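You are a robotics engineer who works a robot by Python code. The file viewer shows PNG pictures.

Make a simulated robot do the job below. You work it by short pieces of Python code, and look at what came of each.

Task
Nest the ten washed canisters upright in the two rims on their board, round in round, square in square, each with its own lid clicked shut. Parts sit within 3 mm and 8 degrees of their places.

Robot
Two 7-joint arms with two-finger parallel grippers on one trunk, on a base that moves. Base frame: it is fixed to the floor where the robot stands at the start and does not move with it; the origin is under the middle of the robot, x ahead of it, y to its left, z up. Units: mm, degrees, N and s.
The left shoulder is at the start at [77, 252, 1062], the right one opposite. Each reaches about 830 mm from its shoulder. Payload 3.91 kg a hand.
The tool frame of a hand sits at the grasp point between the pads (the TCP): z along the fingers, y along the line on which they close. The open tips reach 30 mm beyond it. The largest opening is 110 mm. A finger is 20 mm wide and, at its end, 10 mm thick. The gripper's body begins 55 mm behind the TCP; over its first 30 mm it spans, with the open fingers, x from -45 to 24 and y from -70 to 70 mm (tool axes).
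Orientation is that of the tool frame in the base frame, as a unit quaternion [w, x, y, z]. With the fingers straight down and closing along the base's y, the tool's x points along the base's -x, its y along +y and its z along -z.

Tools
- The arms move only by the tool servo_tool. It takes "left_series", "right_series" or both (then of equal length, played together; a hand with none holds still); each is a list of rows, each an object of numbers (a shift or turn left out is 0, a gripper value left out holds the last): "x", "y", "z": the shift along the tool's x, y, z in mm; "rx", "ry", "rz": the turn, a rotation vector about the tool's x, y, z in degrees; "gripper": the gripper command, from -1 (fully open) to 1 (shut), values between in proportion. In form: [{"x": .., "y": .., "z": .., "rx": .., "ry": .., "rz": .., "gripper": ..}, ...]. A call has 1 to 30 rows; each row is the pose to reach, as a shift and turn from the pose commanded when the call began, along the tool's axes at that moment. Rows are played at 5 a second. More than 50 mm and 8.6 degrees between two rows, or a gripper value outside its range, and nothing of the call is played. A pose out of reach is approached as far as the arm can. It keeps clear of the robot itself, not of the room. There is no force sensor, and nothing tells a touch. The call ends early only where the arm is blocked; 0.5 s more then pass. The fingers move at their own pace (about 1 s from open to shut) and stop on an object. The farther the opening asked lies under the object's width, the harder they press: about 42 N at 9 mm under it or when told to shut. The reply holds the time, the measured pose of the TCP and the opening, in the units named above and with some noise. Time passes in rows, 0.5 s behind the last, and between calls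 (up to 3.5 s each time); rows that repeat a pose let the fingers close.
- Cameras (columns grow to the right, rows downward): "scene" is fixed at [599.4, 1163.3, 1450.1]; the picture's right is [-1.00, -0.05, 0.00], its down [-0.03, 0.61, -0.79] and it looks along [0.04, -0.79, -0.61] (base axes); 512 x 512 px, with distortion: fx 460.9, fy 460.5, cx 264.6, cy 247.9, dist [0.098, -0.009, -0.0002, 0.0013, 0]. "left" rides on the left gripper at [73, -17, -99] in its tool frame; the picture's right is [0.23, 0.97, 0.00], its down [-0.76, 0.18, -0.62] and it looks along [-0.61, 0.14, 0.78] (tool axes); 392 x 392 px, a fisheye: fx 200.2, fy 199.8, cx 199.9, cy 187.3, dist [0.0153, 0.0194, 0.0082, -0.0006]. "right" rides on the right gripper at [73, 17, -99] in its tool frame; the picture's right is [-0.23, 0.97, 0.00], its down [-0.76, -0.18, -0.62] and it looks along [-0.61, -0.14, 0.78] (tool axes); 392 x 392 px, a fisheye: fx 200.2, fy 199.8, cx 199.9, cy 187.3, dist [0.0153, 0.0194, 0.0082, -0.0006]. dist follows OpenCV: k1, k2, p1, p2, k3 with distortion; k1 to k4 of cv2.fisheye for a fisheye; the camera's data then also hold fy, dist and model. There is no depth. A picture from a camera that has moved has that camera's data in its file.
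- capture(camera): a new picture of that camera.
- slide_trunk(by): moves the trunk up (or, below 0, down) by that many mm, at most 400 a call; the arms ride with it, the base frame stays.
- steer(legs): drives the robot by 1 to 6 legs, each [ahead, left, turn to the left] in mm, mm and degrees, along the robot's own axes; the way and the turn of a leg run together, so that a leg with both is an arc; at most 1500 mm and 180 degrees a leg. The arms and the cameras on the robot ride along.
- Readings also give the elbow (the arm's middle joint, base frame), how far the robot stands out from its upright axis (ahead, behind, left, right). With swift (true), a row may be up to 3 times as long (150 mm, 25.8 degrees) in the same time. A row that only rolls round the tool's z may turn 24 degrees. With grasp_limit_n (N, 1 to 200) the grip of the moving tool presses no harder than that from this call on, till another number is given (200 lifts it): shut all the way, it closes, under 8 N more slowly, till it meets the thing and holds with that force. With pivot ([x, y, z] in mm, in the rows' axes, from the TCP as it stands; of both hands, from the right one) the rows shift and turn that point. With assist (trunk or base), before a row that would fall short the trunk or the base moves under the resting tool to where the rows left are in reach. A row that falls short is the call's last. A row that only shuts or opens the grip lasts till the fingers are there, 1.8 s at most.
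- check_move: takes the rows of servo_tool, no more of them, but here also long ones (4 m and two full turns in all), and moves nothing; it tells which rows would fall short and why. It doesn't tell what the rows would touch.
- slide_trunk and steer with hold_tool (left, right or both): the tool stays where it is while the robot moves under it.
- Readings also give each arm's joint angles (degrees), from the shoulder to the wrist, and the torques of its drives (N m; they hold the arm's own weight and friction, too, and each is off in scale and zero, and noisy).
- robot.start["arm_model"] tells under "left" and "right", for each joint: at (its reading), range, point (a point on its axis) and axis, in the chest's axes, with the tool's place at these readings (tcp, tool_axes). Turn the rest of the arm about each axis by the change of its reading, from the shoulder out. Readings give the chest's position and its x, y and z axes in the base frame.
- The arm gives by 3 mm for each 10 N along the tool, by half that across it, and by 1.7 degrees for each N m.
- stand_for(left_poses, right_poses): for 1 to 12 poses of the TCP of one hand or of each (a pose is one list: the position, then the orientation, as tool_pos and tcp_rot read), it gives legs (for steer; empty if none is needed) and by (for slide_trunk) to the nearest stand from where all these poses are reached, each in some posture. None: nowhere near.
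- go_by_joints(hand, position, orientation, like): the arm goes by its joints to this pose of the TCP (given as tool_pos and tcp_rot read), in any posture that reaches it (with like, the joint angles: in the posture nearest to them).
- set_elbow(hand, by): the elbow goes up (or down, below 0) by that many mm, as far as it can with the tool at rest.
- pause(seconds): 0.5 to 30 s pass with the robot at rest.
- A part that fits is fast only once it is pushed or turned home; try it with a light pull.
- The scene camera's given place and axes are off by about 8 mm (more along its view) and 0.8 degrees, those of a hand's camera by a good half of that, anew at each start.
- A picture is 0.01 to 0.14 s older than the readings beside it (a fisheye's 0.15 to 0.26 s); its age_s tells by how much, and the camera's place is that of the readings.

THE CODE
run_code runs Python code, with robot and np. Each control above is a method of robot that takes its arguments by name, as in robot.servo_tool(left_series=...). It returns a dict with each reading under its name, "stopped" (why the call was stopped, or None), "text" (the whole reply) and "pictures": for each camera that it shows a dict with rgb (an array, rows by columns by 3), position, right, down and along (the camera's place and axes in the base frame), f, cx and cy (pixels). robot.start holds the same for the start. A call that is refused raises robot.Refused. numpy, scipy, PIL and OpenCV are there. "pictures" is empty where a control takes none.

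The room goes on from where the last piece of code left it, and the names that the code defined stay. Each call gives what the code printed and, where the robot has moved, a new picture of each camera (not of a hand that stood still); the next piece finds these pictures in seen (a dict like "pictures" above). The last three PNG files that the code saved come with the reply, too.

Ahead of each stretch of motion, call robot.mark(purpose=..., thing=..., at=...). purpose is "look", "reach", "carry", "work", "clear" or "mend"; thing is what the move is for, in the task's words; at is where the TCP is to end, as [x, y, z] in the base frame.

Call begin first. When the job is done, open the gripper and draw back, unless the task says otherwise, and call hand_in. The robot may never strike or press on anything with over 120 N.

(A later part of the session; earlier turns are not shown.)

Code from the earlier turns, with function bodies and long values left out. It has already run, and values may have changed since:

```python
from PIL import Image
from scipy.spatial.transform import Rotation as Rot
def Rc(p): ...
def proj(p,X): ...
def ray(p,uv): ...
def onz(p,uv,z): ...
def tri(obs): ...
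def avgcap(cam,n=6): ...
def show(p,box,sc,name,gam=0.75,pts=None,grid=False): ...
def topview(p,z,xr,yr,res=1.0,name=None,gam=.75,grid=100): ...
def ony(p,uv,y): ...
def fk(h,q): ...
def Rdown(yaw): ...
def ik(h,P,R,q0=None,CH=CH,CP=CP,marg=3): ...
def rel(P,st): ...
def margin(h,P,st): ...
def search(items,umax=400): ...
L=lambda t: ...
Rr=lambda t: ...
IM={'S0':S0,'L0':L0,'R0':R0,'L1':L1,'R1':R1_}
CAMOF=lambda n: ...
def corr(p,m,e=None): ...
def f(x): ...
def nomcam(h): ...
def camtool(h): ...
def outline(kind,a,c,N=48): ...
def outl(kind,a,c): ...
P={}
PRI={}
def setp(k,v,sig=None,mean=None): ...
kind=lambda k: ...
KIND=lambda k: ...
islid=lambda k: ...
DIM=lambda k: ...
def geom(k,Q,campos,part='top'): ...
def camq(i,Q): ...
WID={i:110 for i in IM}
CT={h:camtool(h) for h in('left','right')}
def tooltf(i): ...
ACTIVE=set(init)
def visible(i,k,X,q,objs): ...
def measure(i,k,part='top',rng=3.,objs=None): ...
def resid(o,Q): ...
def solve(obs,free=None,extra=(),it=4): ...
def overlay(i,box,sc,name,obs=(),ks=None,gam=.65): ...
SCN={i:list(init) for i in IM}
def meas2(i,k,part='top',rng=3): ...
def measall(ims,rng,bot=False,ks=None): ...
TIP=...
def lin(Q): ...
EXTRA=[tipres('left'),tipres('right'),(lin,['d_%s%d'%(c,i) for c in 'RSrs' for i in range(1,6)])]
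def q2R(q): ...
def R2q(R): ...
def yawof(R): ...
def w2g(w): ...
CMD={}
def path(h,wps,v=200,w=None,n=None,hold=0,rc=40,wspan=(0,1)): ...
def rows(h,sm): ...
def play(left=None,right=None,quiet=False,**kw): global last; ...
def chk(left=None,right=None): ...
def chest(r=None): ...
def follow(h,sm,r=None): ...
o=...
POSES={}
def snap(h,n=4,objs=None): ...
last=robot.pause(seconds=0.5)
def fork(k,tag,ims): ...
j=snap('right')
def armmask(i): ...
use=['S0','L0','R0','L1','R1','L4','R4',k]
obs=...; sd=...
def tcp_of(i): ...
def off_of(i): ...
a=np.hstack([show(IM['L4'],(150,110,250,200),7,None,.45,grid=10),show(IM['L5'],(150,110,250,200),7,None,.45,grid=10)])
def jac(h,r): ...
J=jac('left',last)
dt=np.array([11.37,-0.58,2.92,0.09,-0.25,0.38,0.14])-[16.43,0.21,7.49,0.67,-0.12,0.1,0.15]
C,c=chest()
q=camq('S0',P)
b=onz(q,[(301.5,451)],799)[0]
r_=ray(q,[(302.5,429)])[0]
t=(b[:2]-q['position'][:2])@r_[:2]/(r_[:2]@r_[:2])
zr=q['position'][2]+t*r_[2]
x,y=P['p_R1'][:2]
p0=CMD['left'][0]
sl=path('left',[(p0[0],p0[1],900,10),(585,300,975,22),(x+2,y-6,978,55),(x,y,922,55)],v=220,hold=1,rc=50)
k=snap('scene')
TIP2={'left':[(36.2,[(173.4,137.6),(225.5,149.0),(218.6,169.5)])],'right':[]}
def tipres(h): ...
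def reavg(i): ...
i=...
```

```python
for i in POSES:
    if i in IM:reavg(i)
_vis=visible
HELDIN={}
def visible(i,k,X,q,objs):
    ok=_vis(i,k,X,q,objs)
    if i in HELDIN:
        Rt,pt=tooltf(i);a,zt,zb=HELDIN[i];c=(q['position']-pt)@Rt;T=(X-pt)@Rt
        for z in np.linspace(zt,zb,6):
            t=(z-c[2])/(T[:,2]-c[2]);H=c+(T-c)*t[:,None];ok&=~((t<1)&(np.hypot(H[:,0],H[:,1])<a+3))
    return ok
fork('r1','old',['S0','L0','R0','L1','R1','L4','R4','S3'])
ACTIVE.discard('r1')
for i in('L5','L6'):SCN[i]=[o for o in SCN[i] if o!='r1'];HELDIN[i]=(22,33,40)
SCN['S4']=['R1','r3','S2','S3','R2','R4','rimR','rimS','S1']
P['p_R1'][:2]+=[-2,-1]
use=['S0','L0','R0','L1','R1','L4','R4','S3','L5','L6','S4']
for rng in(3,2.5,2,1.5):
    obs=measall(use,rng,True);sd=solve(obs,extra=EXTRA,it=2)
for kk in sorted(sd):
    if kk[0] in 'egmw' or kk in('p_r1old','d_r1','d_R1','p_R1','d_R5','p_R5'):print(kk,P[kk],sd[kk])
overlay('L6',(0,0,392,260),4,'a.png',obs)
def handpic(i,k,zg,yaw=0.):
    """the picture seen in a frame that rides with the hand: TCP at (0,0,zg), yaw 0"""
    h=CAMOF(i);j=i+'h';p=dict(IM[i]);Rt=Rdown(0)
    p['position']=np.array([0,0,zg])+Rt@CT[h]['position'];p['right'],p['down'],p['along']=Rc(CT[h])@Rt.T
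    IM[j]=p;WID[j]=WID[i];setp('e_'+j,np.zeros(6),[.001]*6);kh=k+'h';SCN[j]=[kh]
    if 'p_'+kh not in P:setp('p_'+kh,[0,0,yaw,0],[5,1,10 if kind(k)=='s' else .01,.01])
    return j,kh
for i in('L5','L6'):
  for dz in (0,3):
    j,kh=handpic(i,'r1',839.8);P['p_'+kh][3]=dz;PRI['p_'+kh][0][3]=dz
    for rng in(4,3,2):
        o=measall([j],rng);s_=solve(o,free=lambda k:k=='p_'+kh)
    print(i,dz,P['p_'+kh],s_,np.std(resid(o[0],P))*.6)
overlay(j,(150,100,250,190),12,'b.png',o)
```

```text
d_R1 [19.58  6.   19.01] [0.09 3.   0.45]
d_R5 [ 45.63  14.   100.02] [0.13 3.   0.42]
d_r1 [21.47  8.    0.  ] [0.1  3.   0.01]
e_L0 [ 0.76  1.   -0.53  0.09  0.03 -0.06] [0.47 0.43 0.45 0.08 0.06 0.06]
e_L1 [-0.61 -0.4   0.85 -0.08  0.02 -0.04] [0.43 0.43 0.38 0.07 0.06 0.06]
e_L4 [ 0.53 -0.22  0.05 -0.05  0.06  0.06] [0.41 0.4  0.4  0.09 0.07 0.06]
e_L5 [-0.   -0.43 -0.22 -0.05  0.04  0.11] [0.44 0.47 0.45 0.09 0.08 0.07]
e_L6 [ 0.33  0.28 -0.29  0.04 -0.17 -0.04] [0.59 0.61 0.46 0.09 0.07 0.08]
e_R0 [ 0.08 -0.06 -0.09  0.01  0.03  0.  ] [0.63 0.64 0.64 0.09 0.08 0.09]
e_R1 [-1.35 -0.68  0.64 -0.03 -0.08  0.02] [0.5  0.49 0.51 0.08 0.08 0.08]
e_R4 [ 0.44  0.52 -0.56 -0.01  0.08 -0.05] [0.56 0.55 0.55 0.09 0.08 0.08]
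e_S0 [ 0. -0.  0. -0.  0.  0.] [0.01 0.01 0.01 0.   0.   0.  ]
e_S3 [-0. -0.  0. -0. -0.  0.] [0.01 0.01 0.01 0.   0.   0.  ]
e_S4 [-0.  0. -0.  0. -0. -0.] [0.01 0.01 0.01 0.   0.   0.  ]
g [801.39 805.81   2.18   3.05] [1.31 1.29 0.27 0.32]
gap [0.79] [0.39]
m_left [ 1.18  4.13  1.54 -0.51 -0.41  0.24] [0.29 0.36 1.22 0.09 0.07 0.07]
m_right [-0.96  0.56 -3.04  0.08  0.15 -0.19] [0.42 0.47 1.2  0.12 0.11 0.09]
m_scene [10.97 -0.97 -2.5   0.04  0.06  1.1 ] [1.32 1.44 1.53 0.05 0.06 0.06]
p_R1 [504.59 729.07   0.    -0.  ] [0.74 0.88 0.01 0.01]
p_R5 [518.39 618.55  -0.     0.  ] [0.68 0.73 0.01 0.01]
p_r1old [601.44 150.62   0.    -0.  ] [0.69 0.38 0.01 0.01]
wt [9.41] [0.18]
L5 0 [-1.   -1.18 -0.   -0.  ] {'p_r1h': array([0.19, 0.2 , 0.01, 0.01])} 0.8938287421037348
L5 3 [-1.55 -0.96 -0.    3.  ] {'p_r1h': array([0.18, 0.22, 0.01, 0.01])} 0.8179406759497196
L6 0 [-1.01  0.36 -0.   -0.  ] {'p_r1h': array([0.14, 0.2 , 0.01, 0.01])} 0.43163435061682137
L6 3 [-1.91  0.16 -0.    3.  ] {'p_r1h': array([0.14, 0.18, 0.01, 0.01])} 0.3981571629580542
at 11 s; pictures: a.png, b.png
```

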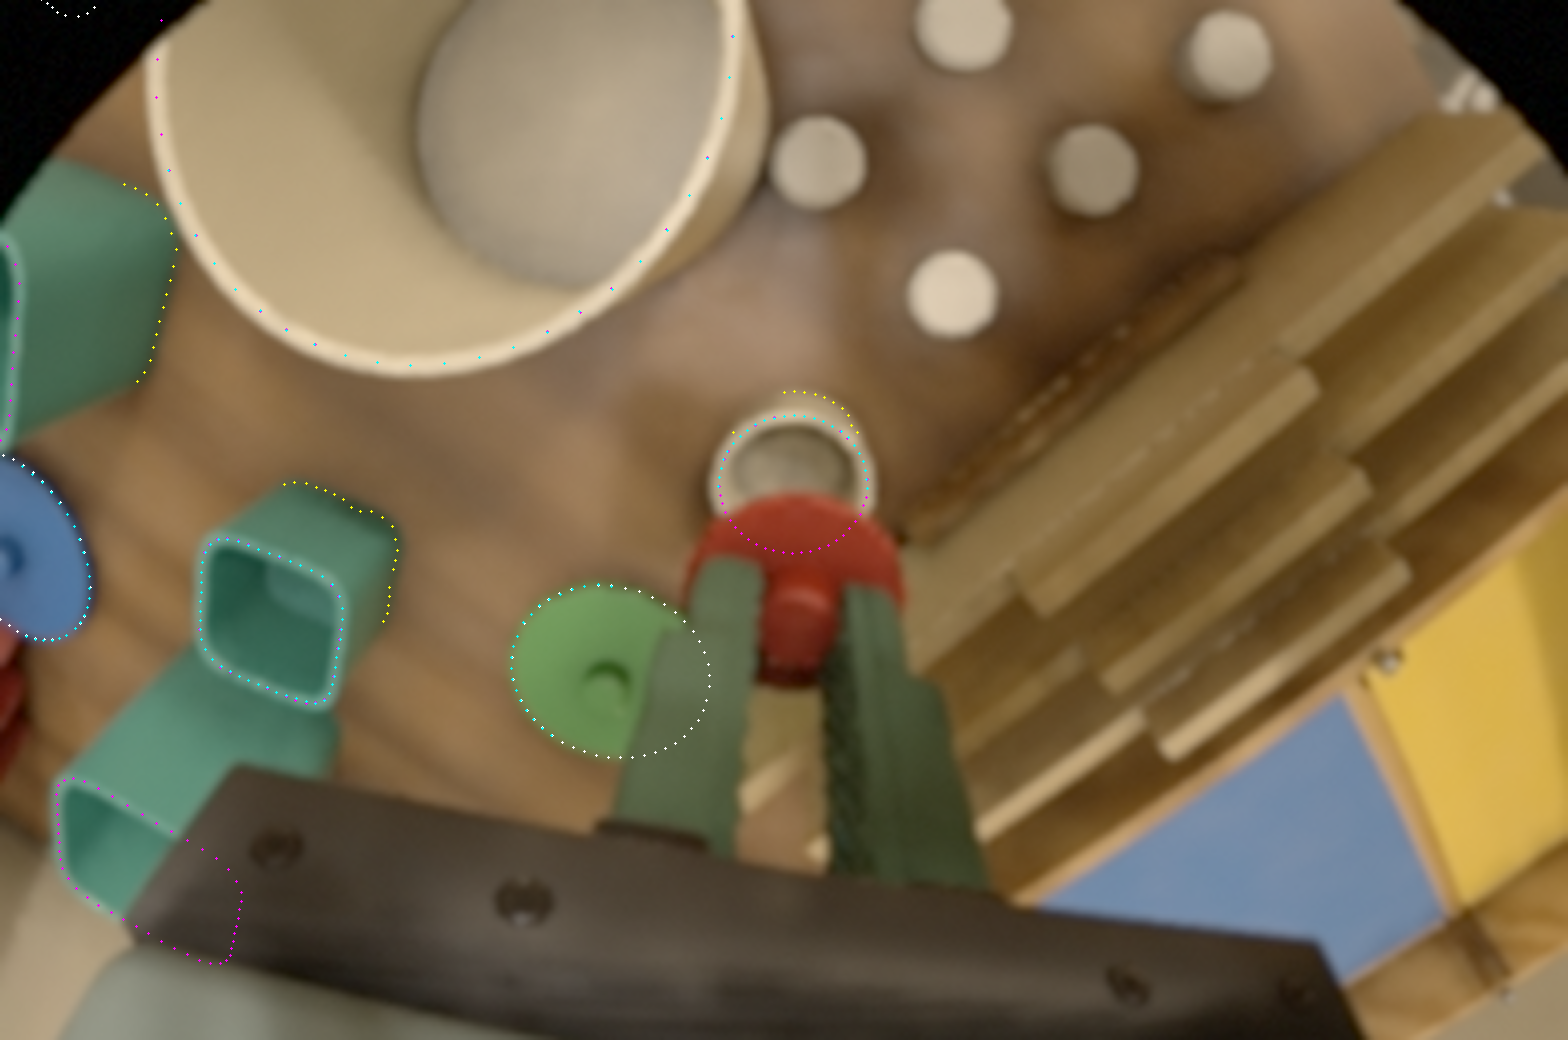

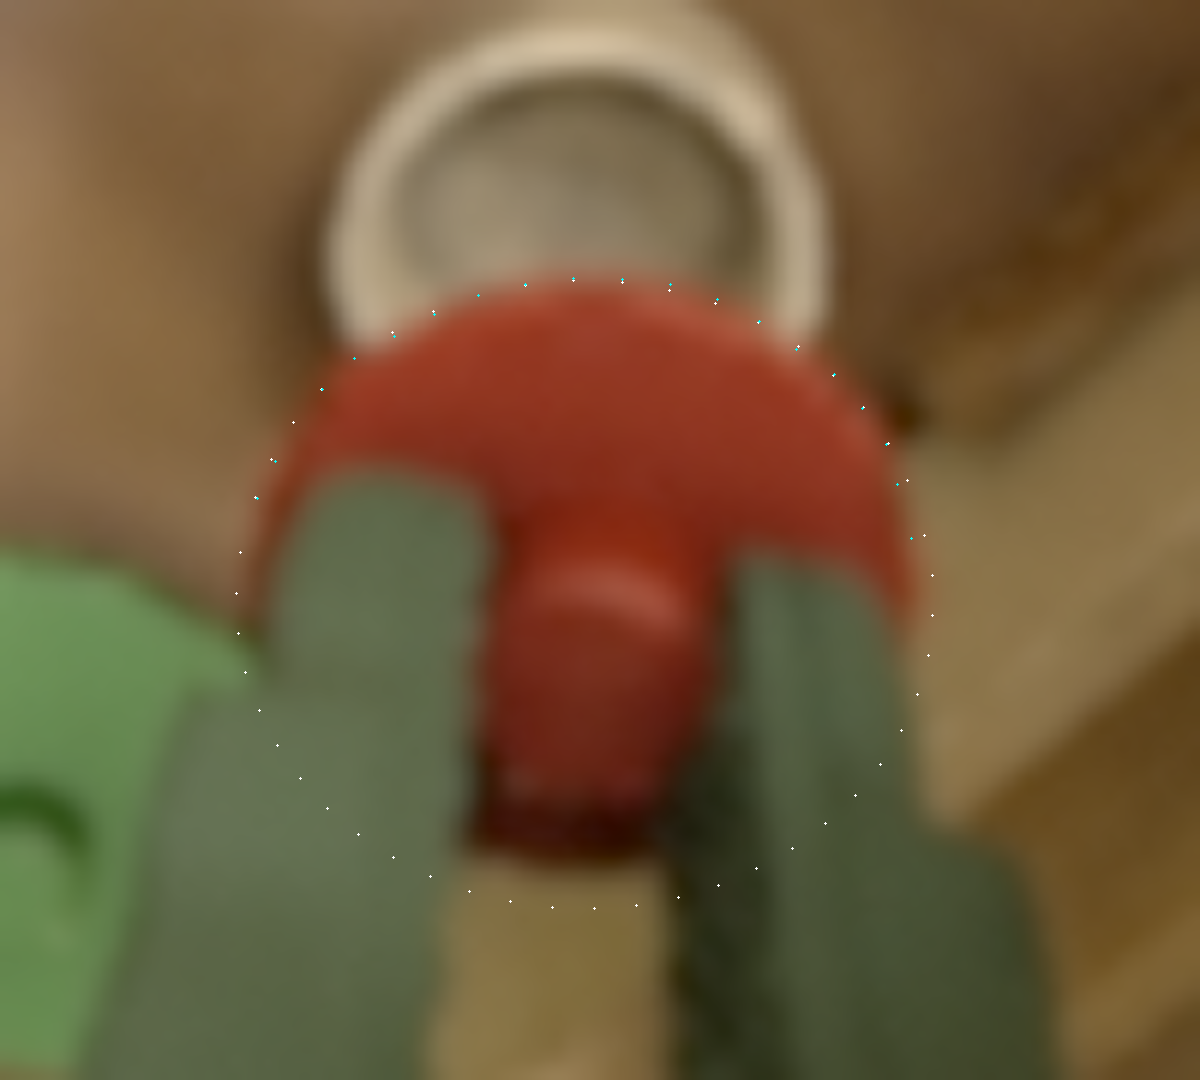

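```python
_vis2=visible
def visible(i,k,X,q,objs):
    ok=_vis2(i,k,X,q,objs)
    if i.endswith('h'):
        Rt,pt=tooltf(i);T=(X-pt)@Rt;c=(q['position']-pt)@Rt
        t=(-8-c[0])/(T[:,0]-c[0]);ym=c[1]+(T[:,1]-c[1])*t;t=(10-c[0])/(T[:,0]-c[0]);ym2=c[1]+(T[:,1]-c[1])*t
        zz=c[2]+(T[:,2]-c[2])*(26-c[0])/(T[:,0]-c[0])
        ok|=(T[:,0]<-10)&(abs(ym)<6)&(abs(ym2)<6.5)&(zz>-50)
    return ok
j,kh='L6h','r1h'
for r0 in(20.6,21.08,21.5):
    P['d_r1'][0]=r0;setp('p_r1h',[-1.5,0,0,0],[5,1,.01,5])
    for rng in(4,3,2):
        o=measall([j],rng);s_=solve(o,free=lambda k:k=='p_'+kh)
    print(r0,P['p_'+kh],s_,np.std(resid(o[0],P))*.6,len(o[0]['idx']),'tool z of top',839.8-P['g'][1]-P['p_r1h'][3])
overlay(j,(150,100,250,190),12,'b.png',o)
# the same lid in the scene picture
Rt,pt=tcp_of('L6');print(pt,off_of('L6'))
q=camq('S4',P);t=np.linspace(0,2*np.pi,48)
pts=[]
for z,col in((31,(255,255,255)),(34,(0,255,255))):
    X=pt+np.stack([2+21*np.cos(t),21*np.sin(t),z+0*t],1)@Rt.T;pts.append((proj(q,X),col))
show(IM['S4'],(310,345,370,425),14,'a.png',.6,pts)
```

```text
20.6 [-2.13  0.33 -0.    0.4 ] {'p_r1h': array([0.39, 0.24, 0.01, 1.01])} 0.23259040355591468 20 tool z of top 33.59770775121808
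21.08 [-0.68  0.62 -0.   -2.44] {'p_r1h': array([0.4 , 0.24, 0.01, 1.03])} 0.2305164595917546 20 tool z of top 36.43812348929132
21.5 [ 0.57  0.87 -0.   -4.91] {'p_r1h': array([0.41, 0.24, 0.01, 1.06])} 0.23120007332310594 20 tool z of top 38.90018318100608
[504.81 728.7  924.02] (array([-1.63, -2.33,  2.02]), array([0.38, 0.2 , 0.09]))
at 11 s; pictures: b.png, a.png
```

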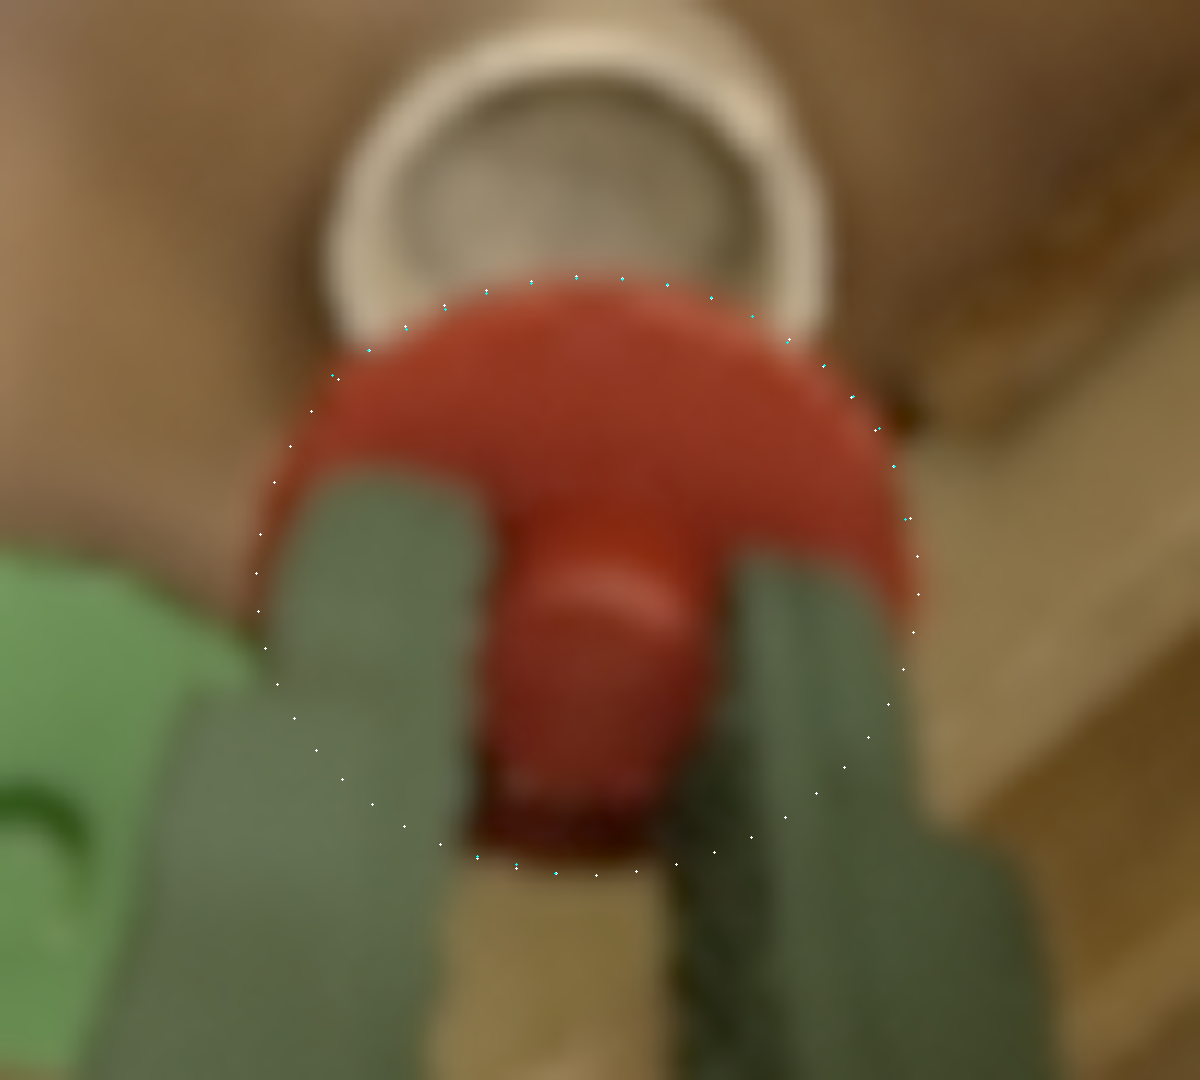

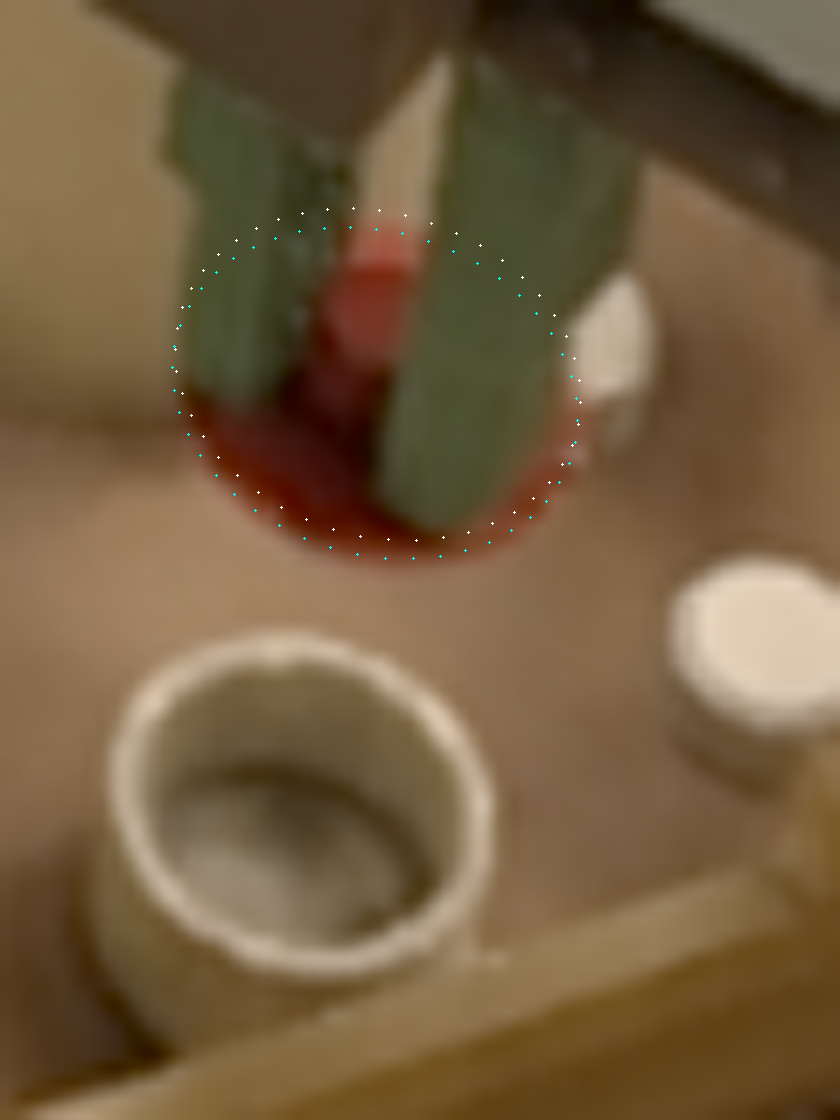

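```python
def Rz2(a):
    a=np.radians(a);return np.array([[np.cos(a),-np.sin(a)],[np.sin(a),np.cos(a)]])
def force(h,r,ref):
    J=jac(h,r);return np.linalg.lstsq(J,-(np.array(r[h+'_joint torques'])-ref[h+'_joint torques']),rcond=None)[0]
P['d_r1'][0]=20.8
hold=np.array([-1.6,.3]);e,er=off_of('L6')
txy=P['p_R1'][:2]-Rz2(55)@hold-[-.12,.23]
tg=np.r_[txy,868]-e
sl=path('left',[(*tg,55)],v=110,hold=1)
r=play(sl);ref=r
i=snap('left');reavg(i);HELDIN[i]=(21,33,40);k=snap('scene',objs=['R1','r3','S2'])
print(txy,tooltf(i)[1])
overlay(i,(150,90,250,190),10,'a.png',gam=.5);overlay(k,(305,365,360,425),16,'b.png')
```

```text
left t 12.0 cmd [507.5 732.3 866. ] 55.0 err [ 0.7 -1.6  1.1] [ 0.2   0.11 -0.08] w 13.9 q [108.9, 93.5, -77.6, 91.3, 90.6, -88.9, 42.8] tq [6.93, 4.33, 8.14, 0.43, -0.05, 0.09, 0.22] elbow [215.4, 636.2, 1061.7] chest [290.4, 55.6, 1068.8]
L7 cam-derived tcp - cmd [-0.4 -0.9  1.2] [ 0.37  0.18 -0.09]
[505.87 729.98] [507.67 731.07 867.13]
at 12 s; pictures: scene, left, a.png, b.png
```

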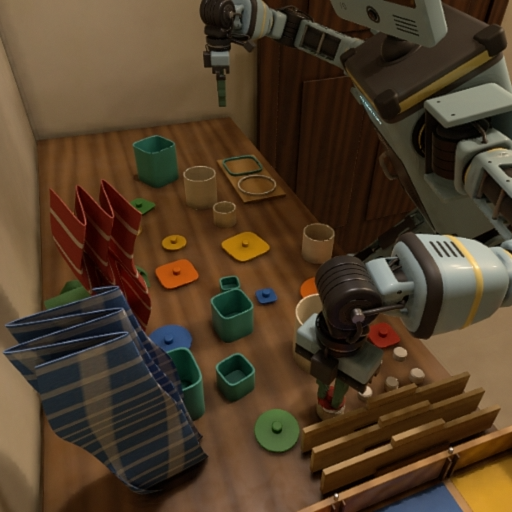

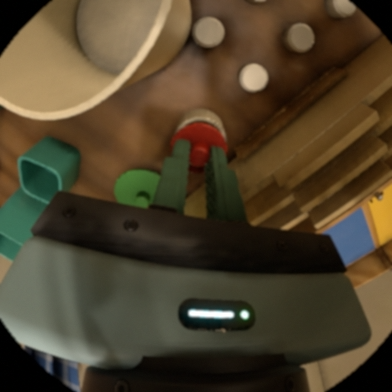

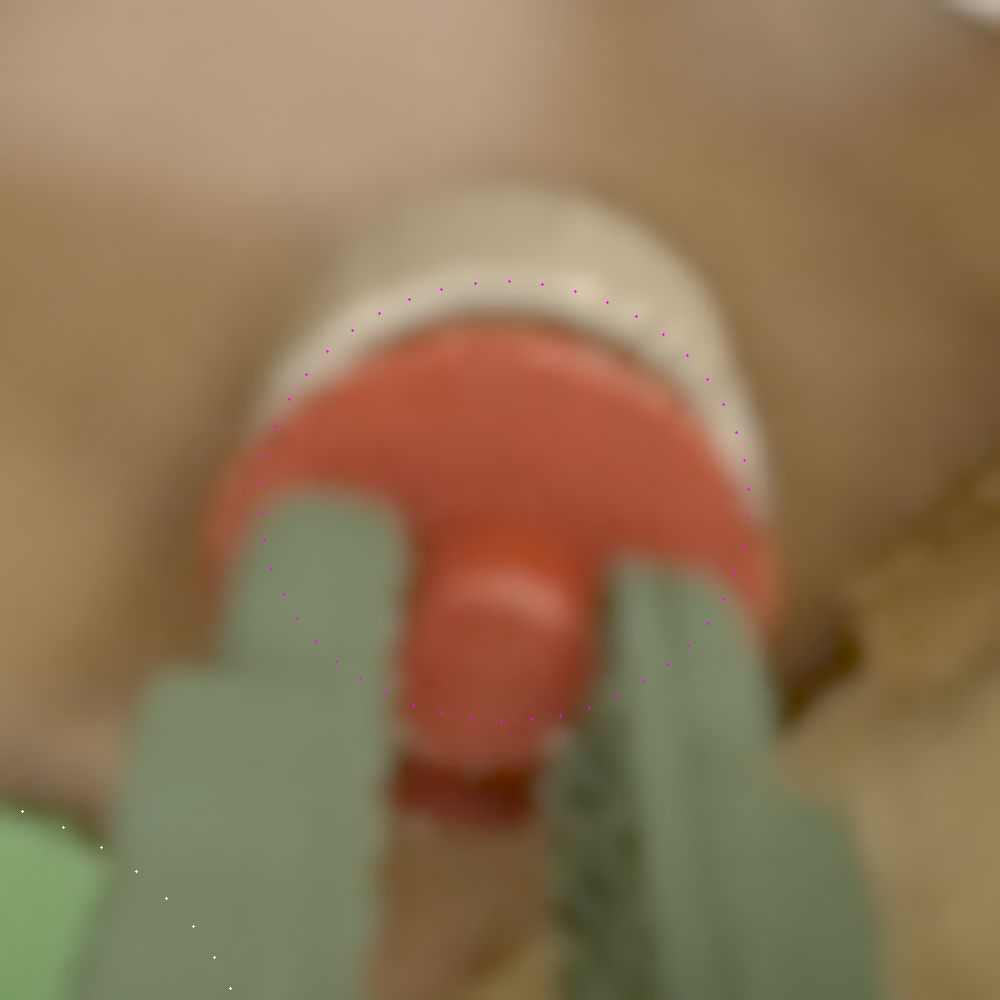

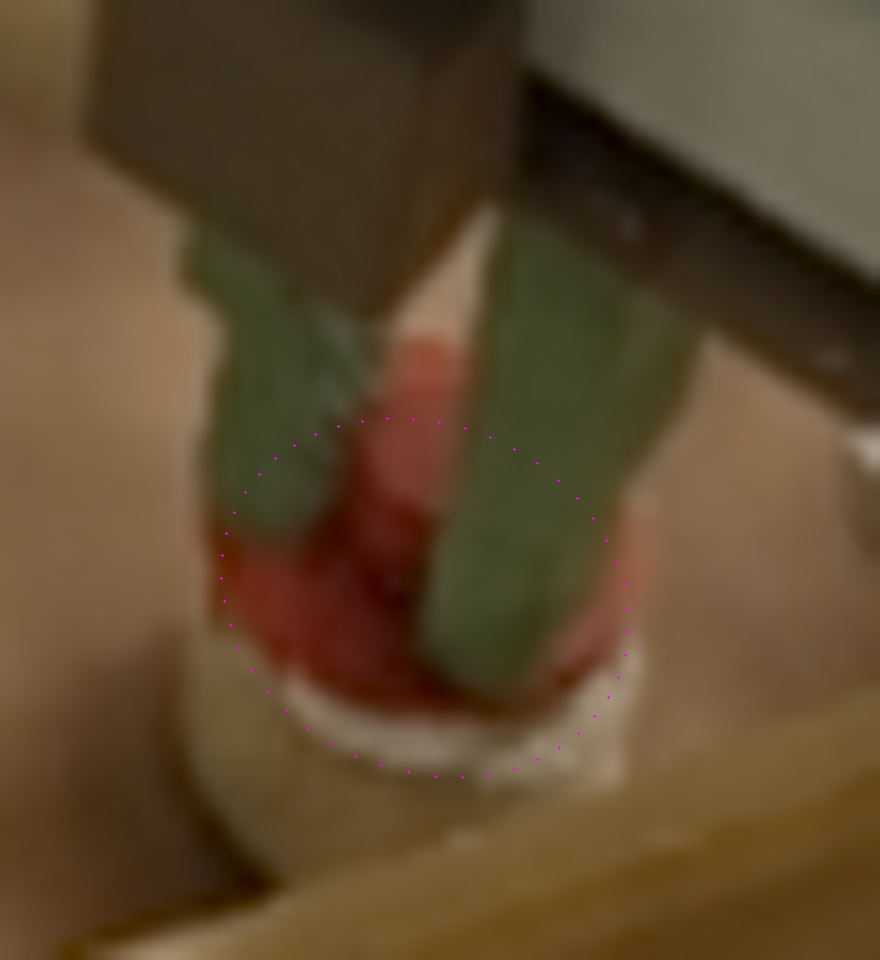

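```python
def locate(i,ks=None,rngs=(3,2,1.5),freeobj=()):
    for rng in rngs:
        o=measall([i],rng,True,ks);s_=solve(o,free=lambda k:k=='e_'+i or k[2:] in freeobj and k[:2]=='p_',it=2)
    return o,s_
o,s_=locate('L7');print(P['e_L7'],s_,[(a['k'],a['part'],len(a['idx']),round(float(np.mean(resid(a,P))*.6),2)) for a in o])
Rt,pt=tcp_of('L7');print('tcp',pt,'target',txy,off_of('L7'))
lid=pt+Rt@[1.6,.3,34.5];print('lid',lid,'R1',P['p_R1'])
overlay('L7',(0,0,392,260),4,'a.png',o,gam=.6)
q=camq('S5',P);t=np.linspace(0,2*np.pi,48);pts=[]
for z,col in((0,(255,255,255)),(-2.5,(0,255,255))):
    X=lid+np.stack([20.8*np.cos(t),20.8*np.sin(t),z+0*t],1);pts.append((proj(q,X),col))
show(IM['S5'],(305,375,360,425),16,'b.png',.6,pts)
```

```text
[ 0.21  0.21 -0.57 -0.   -0.06  0.01] {'e_L7': array([0.19, 0.11, 0.31, 0.06, 0.06, 0.07])} [('S2', 'top', 15, 0.09), ('S2', 'bot', 21, -0.01), ('r3', 'top', 10, -0.03), ('R1', 'top', 11, -0.06), ('R1', 'bot', 14, -0.01), ('R5', 'top', 15, 0.01)]
tcp [507.74 731.33 866.55] target [505.87 729.98] (array([ 0.24, -0.98,  0.57]), array([ 0.3 ,  0.19, -0.03]))
lid [506.47 730.37 832.05] R1 [504.59 729.07   0.    -0.  ]
at 12 s; pictures: a.png, b.png
```

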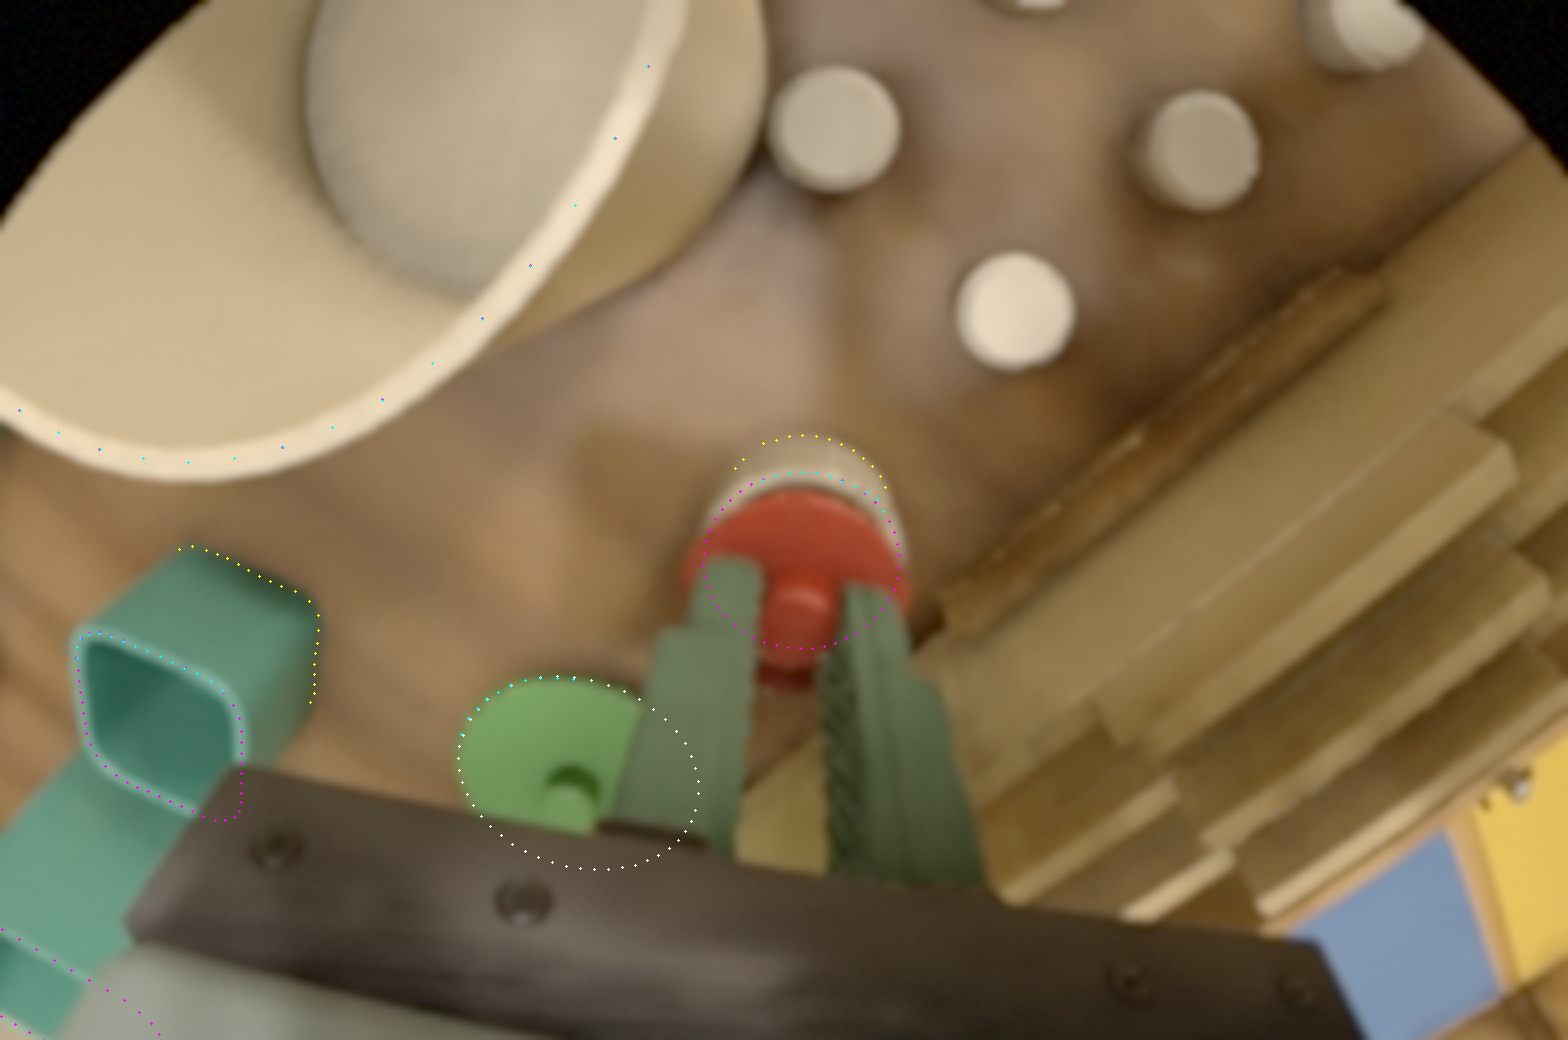

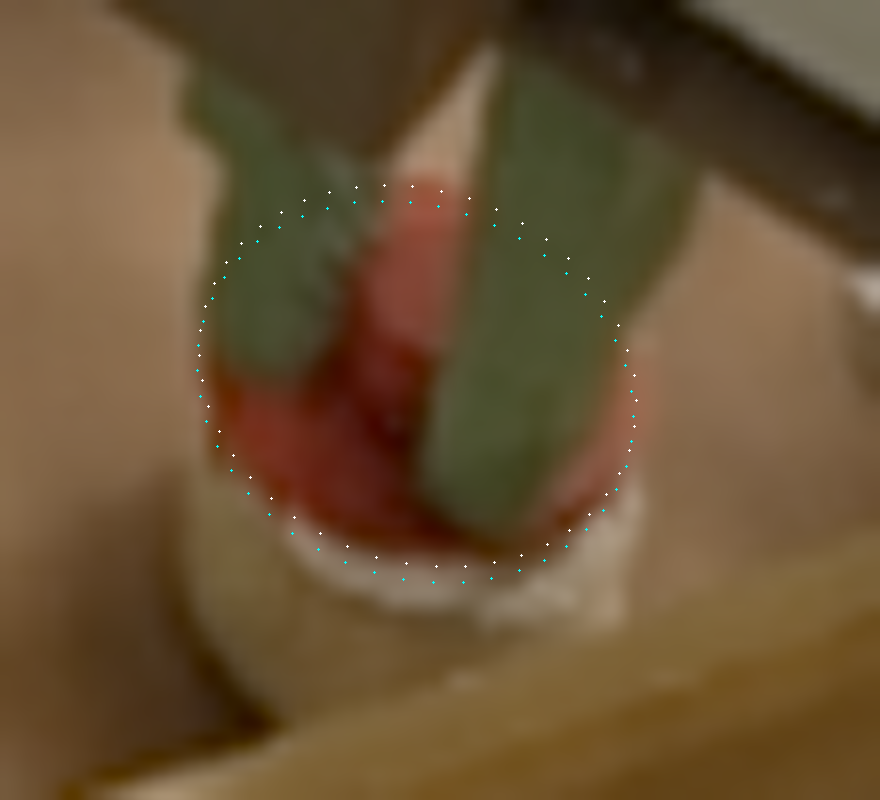

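```python
p0=CMD['left'][0];t=p0+[-1.5,-.8,0]
sl=[(np.r_[t[:2],z,55],None) for z in(863,860.5,858,855,851,847.5,847.5)]
robot.mark(purpose='work',thing='lid of the smallest round canister',at=[float(t[0]),float(t[1]),855])
r=play(sl);print('F',force('left',r,ref))
i=snap('left');reavg(i);HELDIN[i]=(21,33,40);k=snap('scene',objs=['R1','r3','S2'])
overlay(i,(150,90,250,190),10,'a.png',gam=.5);overlay(k,(305,365,360,425),16,'b.png')
```

```text
left t 13.5 cmd [506.  731.5 847.5] 55.0 err [-1.6 -1.2  9.3] [ 0.31 -0.1   0.03] w 13.9 q [107.5, 93.9, -78.3, 91.6, 90.7, -86.5, 42.8] tq [0.98, 1.69, 1.7, 0.49, 0.26, 0.02, 0.16] elbow [213.3, 634.9, 1062.6] chest [289.1, 54.7, 1068.7]
F [-1.18  0.28 19.74]
L8 cam-derived tcp - cmd [-1.4 -0.8 10.3] [ 0.39 -0.06  0.14]
at 14 s; pictures: scene, left, a.png, b.png
```

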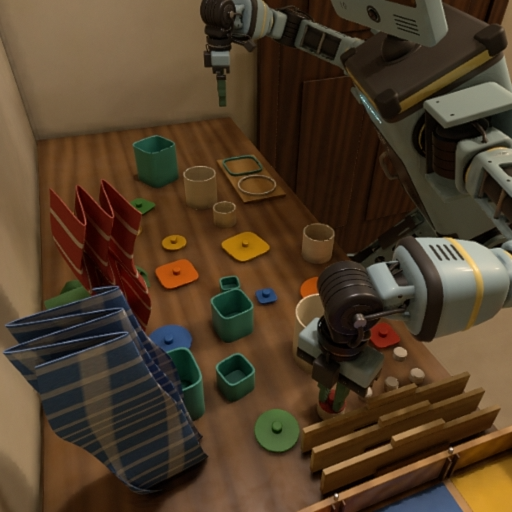

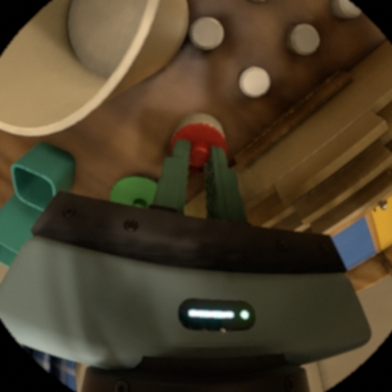

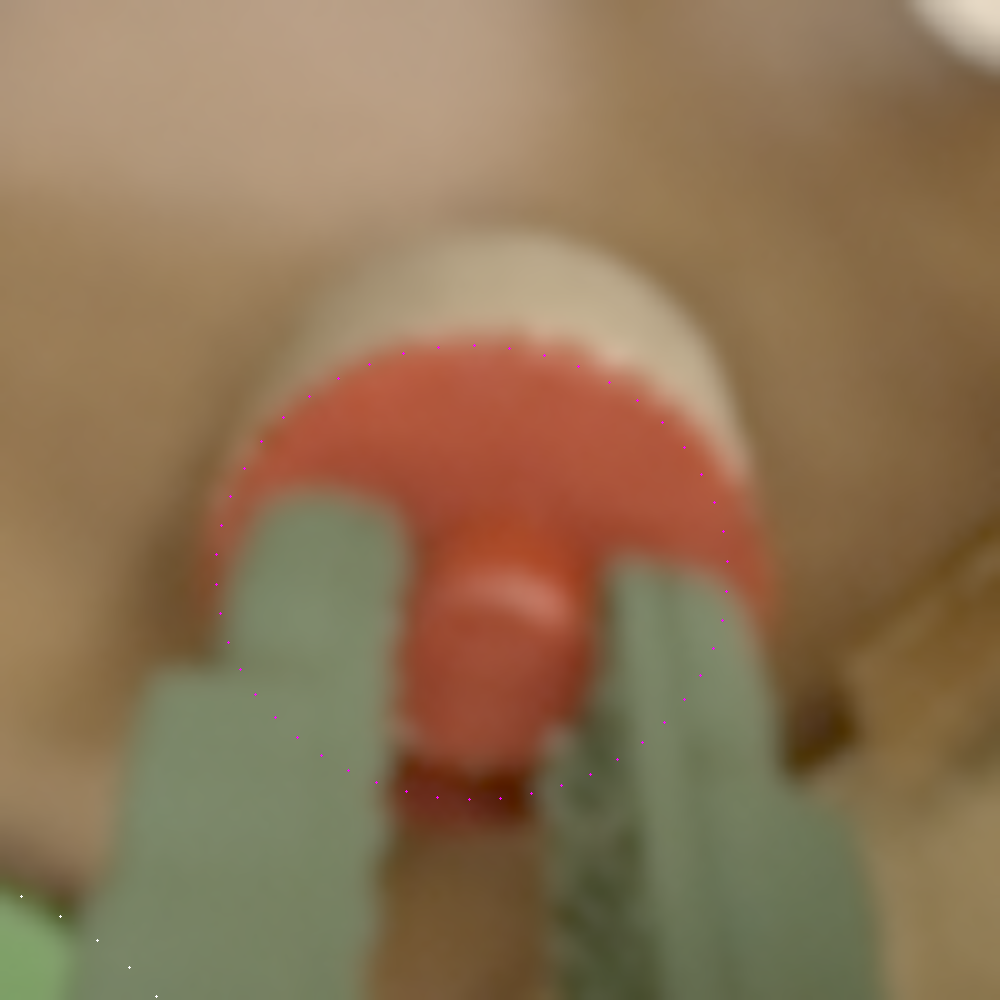

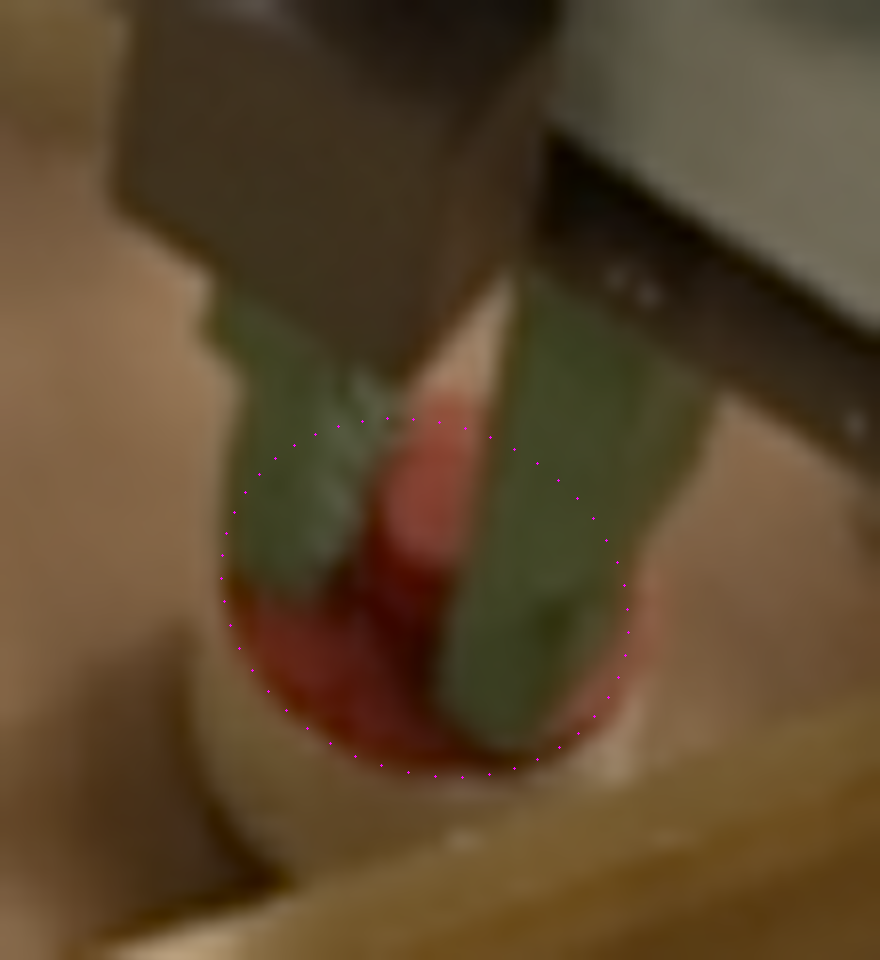

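```python
p0=CMD['left'][0]
sl=[(np.r_[p0[:2],z,55],None) for z in(853,859,867,876,882)]
robot.mark(purpose='work',thing='smallest round canister',at=[float(p0[0]),float(p0[1]),882])
r=play(sl);print('F',force('left',r,ref))
i=snap('left');reavg(i);HELDIN[i]=(21,33,56);k=snap('scene',objs=['r3','S2'])
a=np.hstack([show(IM['L8'],(150,90,250,190),7,None,.5),show(IM[i],(150,90,250,190),7,None,.5)]);Image.fromarray(a).save('a.png')
overlay(k,(305,355,360,425),14,'b.png',ks=['R1'])
```

```text
left t 14.9 cmd [506.  731.5 882. ] 55.0 err [ 1.2 -0.3 -0.4] [0.2  0.11 0.03] w 13.9 q [108.8, 93.9, -75.0, 91.6, 90.7, -91.5, 42.8] tq [7.76, 3.5, 8.28, 0.39, -0.12, -0.07, 0.22] elbow [212.3, 637.8, 1064.9] chest [289.0, 55.1, 1069.7]
F [-1.55  0.02 -0.53]
L9 cam-derived tcp - cmd [-0.2 -1.1  0.3] [0.31 0.16 0.04]
at 15 s; pictures: scene, left, a.png, b.png
```

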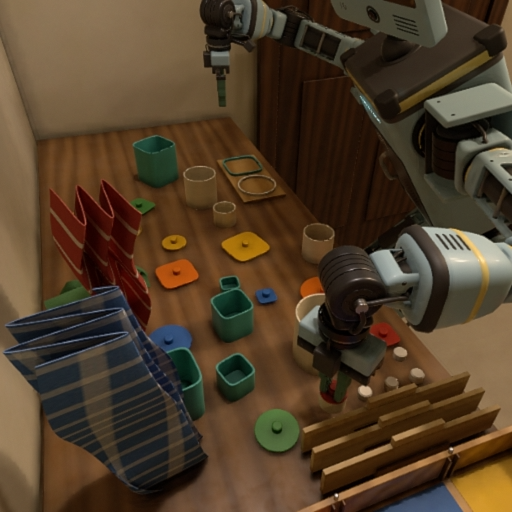

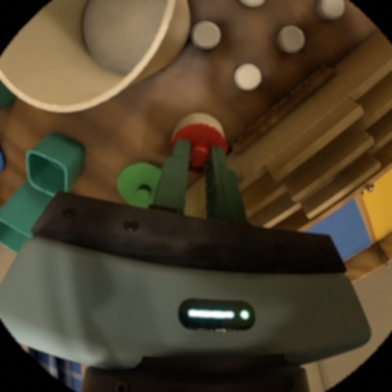

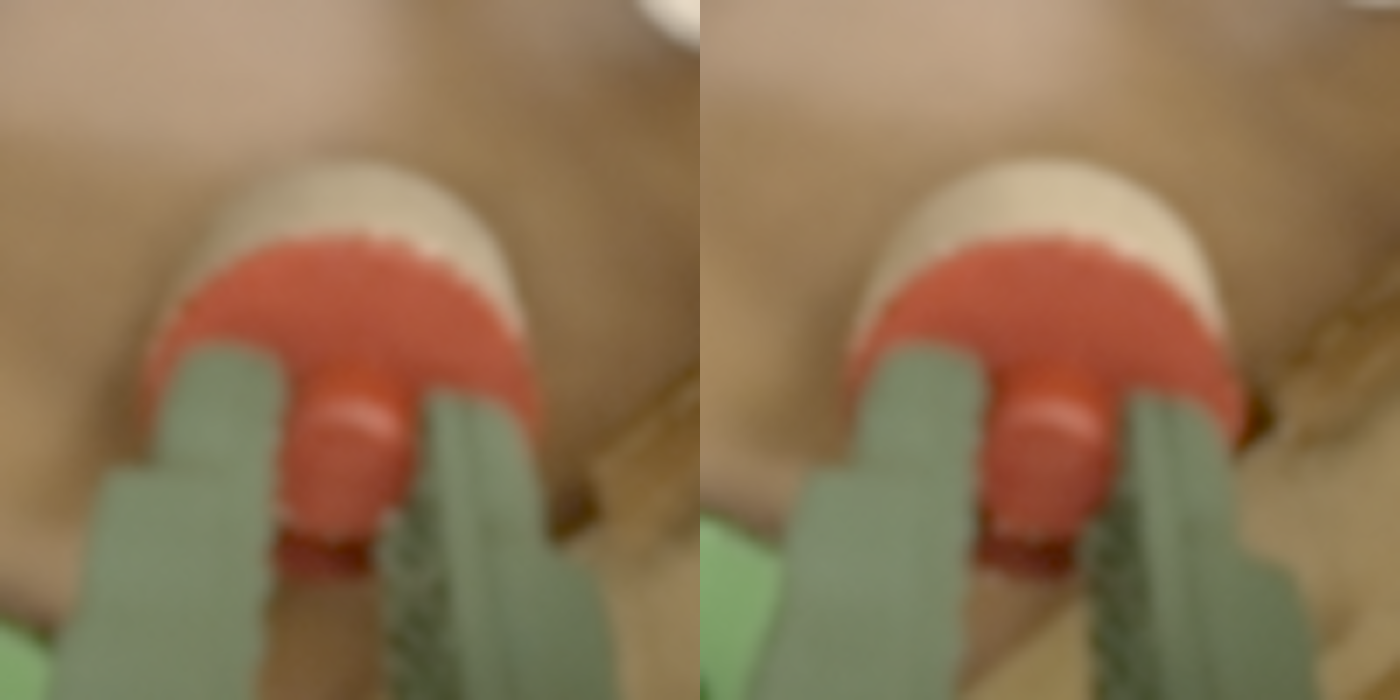

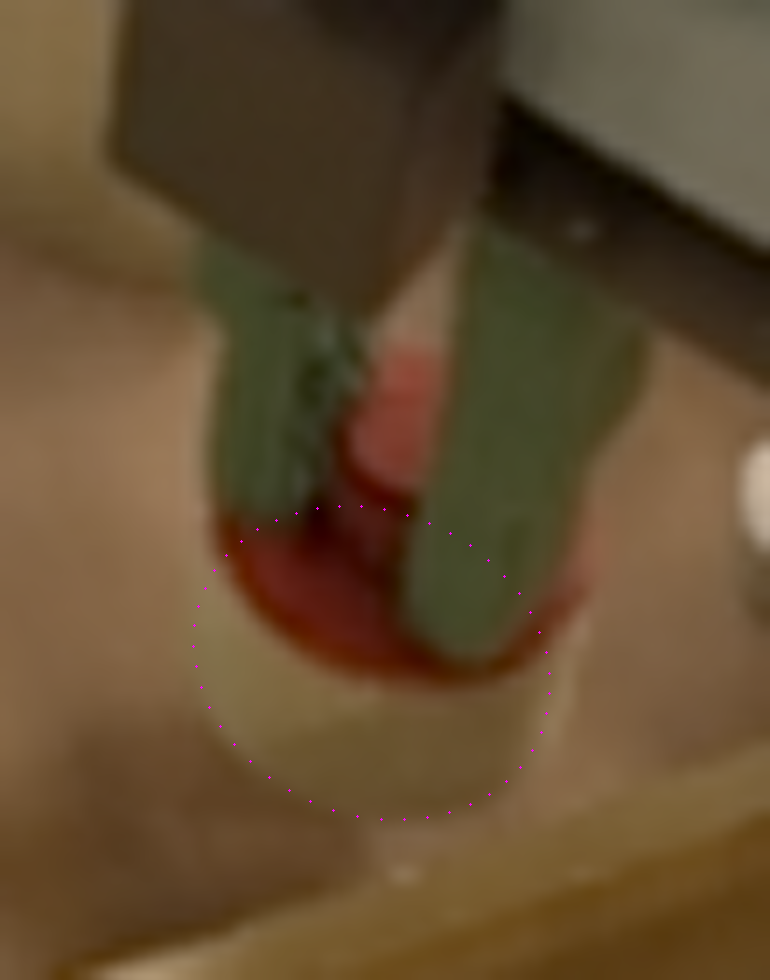

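```python
fork('R1','old',[i for i in SCN if not i.endswith('h')]);ACTIVE.discard('R1')
for i in('L8','L9'):SCN[i]=[o for o in SCN[i] if o!='R1old']
c=corr(CT['left'],P['m_left'])
for uv in((152.5,154.5),(160,138.5),(173.4,137.6),(140,195),(247,173),(237,153)):
    r_=ray(c,uv)[0];print(uv,c['position']+r_*(9.5-c['position'][0])/r_[0])
x,y=P['p_R2'][:2];p0=CMD['left'][0]
sl=path('left',[(p0[0],p0[1],988,55),(620,480,988,32),(x,y,975,10),(x+2,y,925,10)],v=220,hold=1,rc=50)
chk(sl)
robot.mark(purpose='carry',thing='smallest round canister',at=[float(x),float(y),860])
r=play(sl);ref=r
i=snap('left');reavg(i);HELDIN[i]=(21,33,57);k=snap('scene',objs=['r3','S2','R3','R5','S3','S1','R4'])
overlay(i,(0,0,392,260),4,'a.png',gam=.6)
```

```text
(152.5, 154.5) [  9.5  -28.81   0.88]
(160, 138.5) [  9.5  -28.27  23.92]
(173.4, 137.6) [  9.5  -19.57  29.48]
(140, 195) [  9.5  -27.48 -35.29]
(247, 173) [ 9.5  29.82  1.75]
(237, 153) [ 9.5  27.24 26.88]
19 every row is in reach
left t 18.9 cmd [743.6 219.8 925. ] 10.0 err [-0.4 -1.1 -0.9] [ 0.02 -0.23  0.33] w 13.9 q [126.3, 23.2, -86.2, 90.9, 93.6, -95.3, 68.3] tq [20.15, -0.42, 8.08, -0.32, -0.03, -0.01, 0.16] elbow [556.0, 465.3, 1083.8] chest [290.1, 55.0, 1071.8]
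L10 cam-derived tcp - cmd [-0.1  0.4  0.1] [ 0.32 -0.06  0.38]
at 19 s; pictures: scene, left, a.png
```

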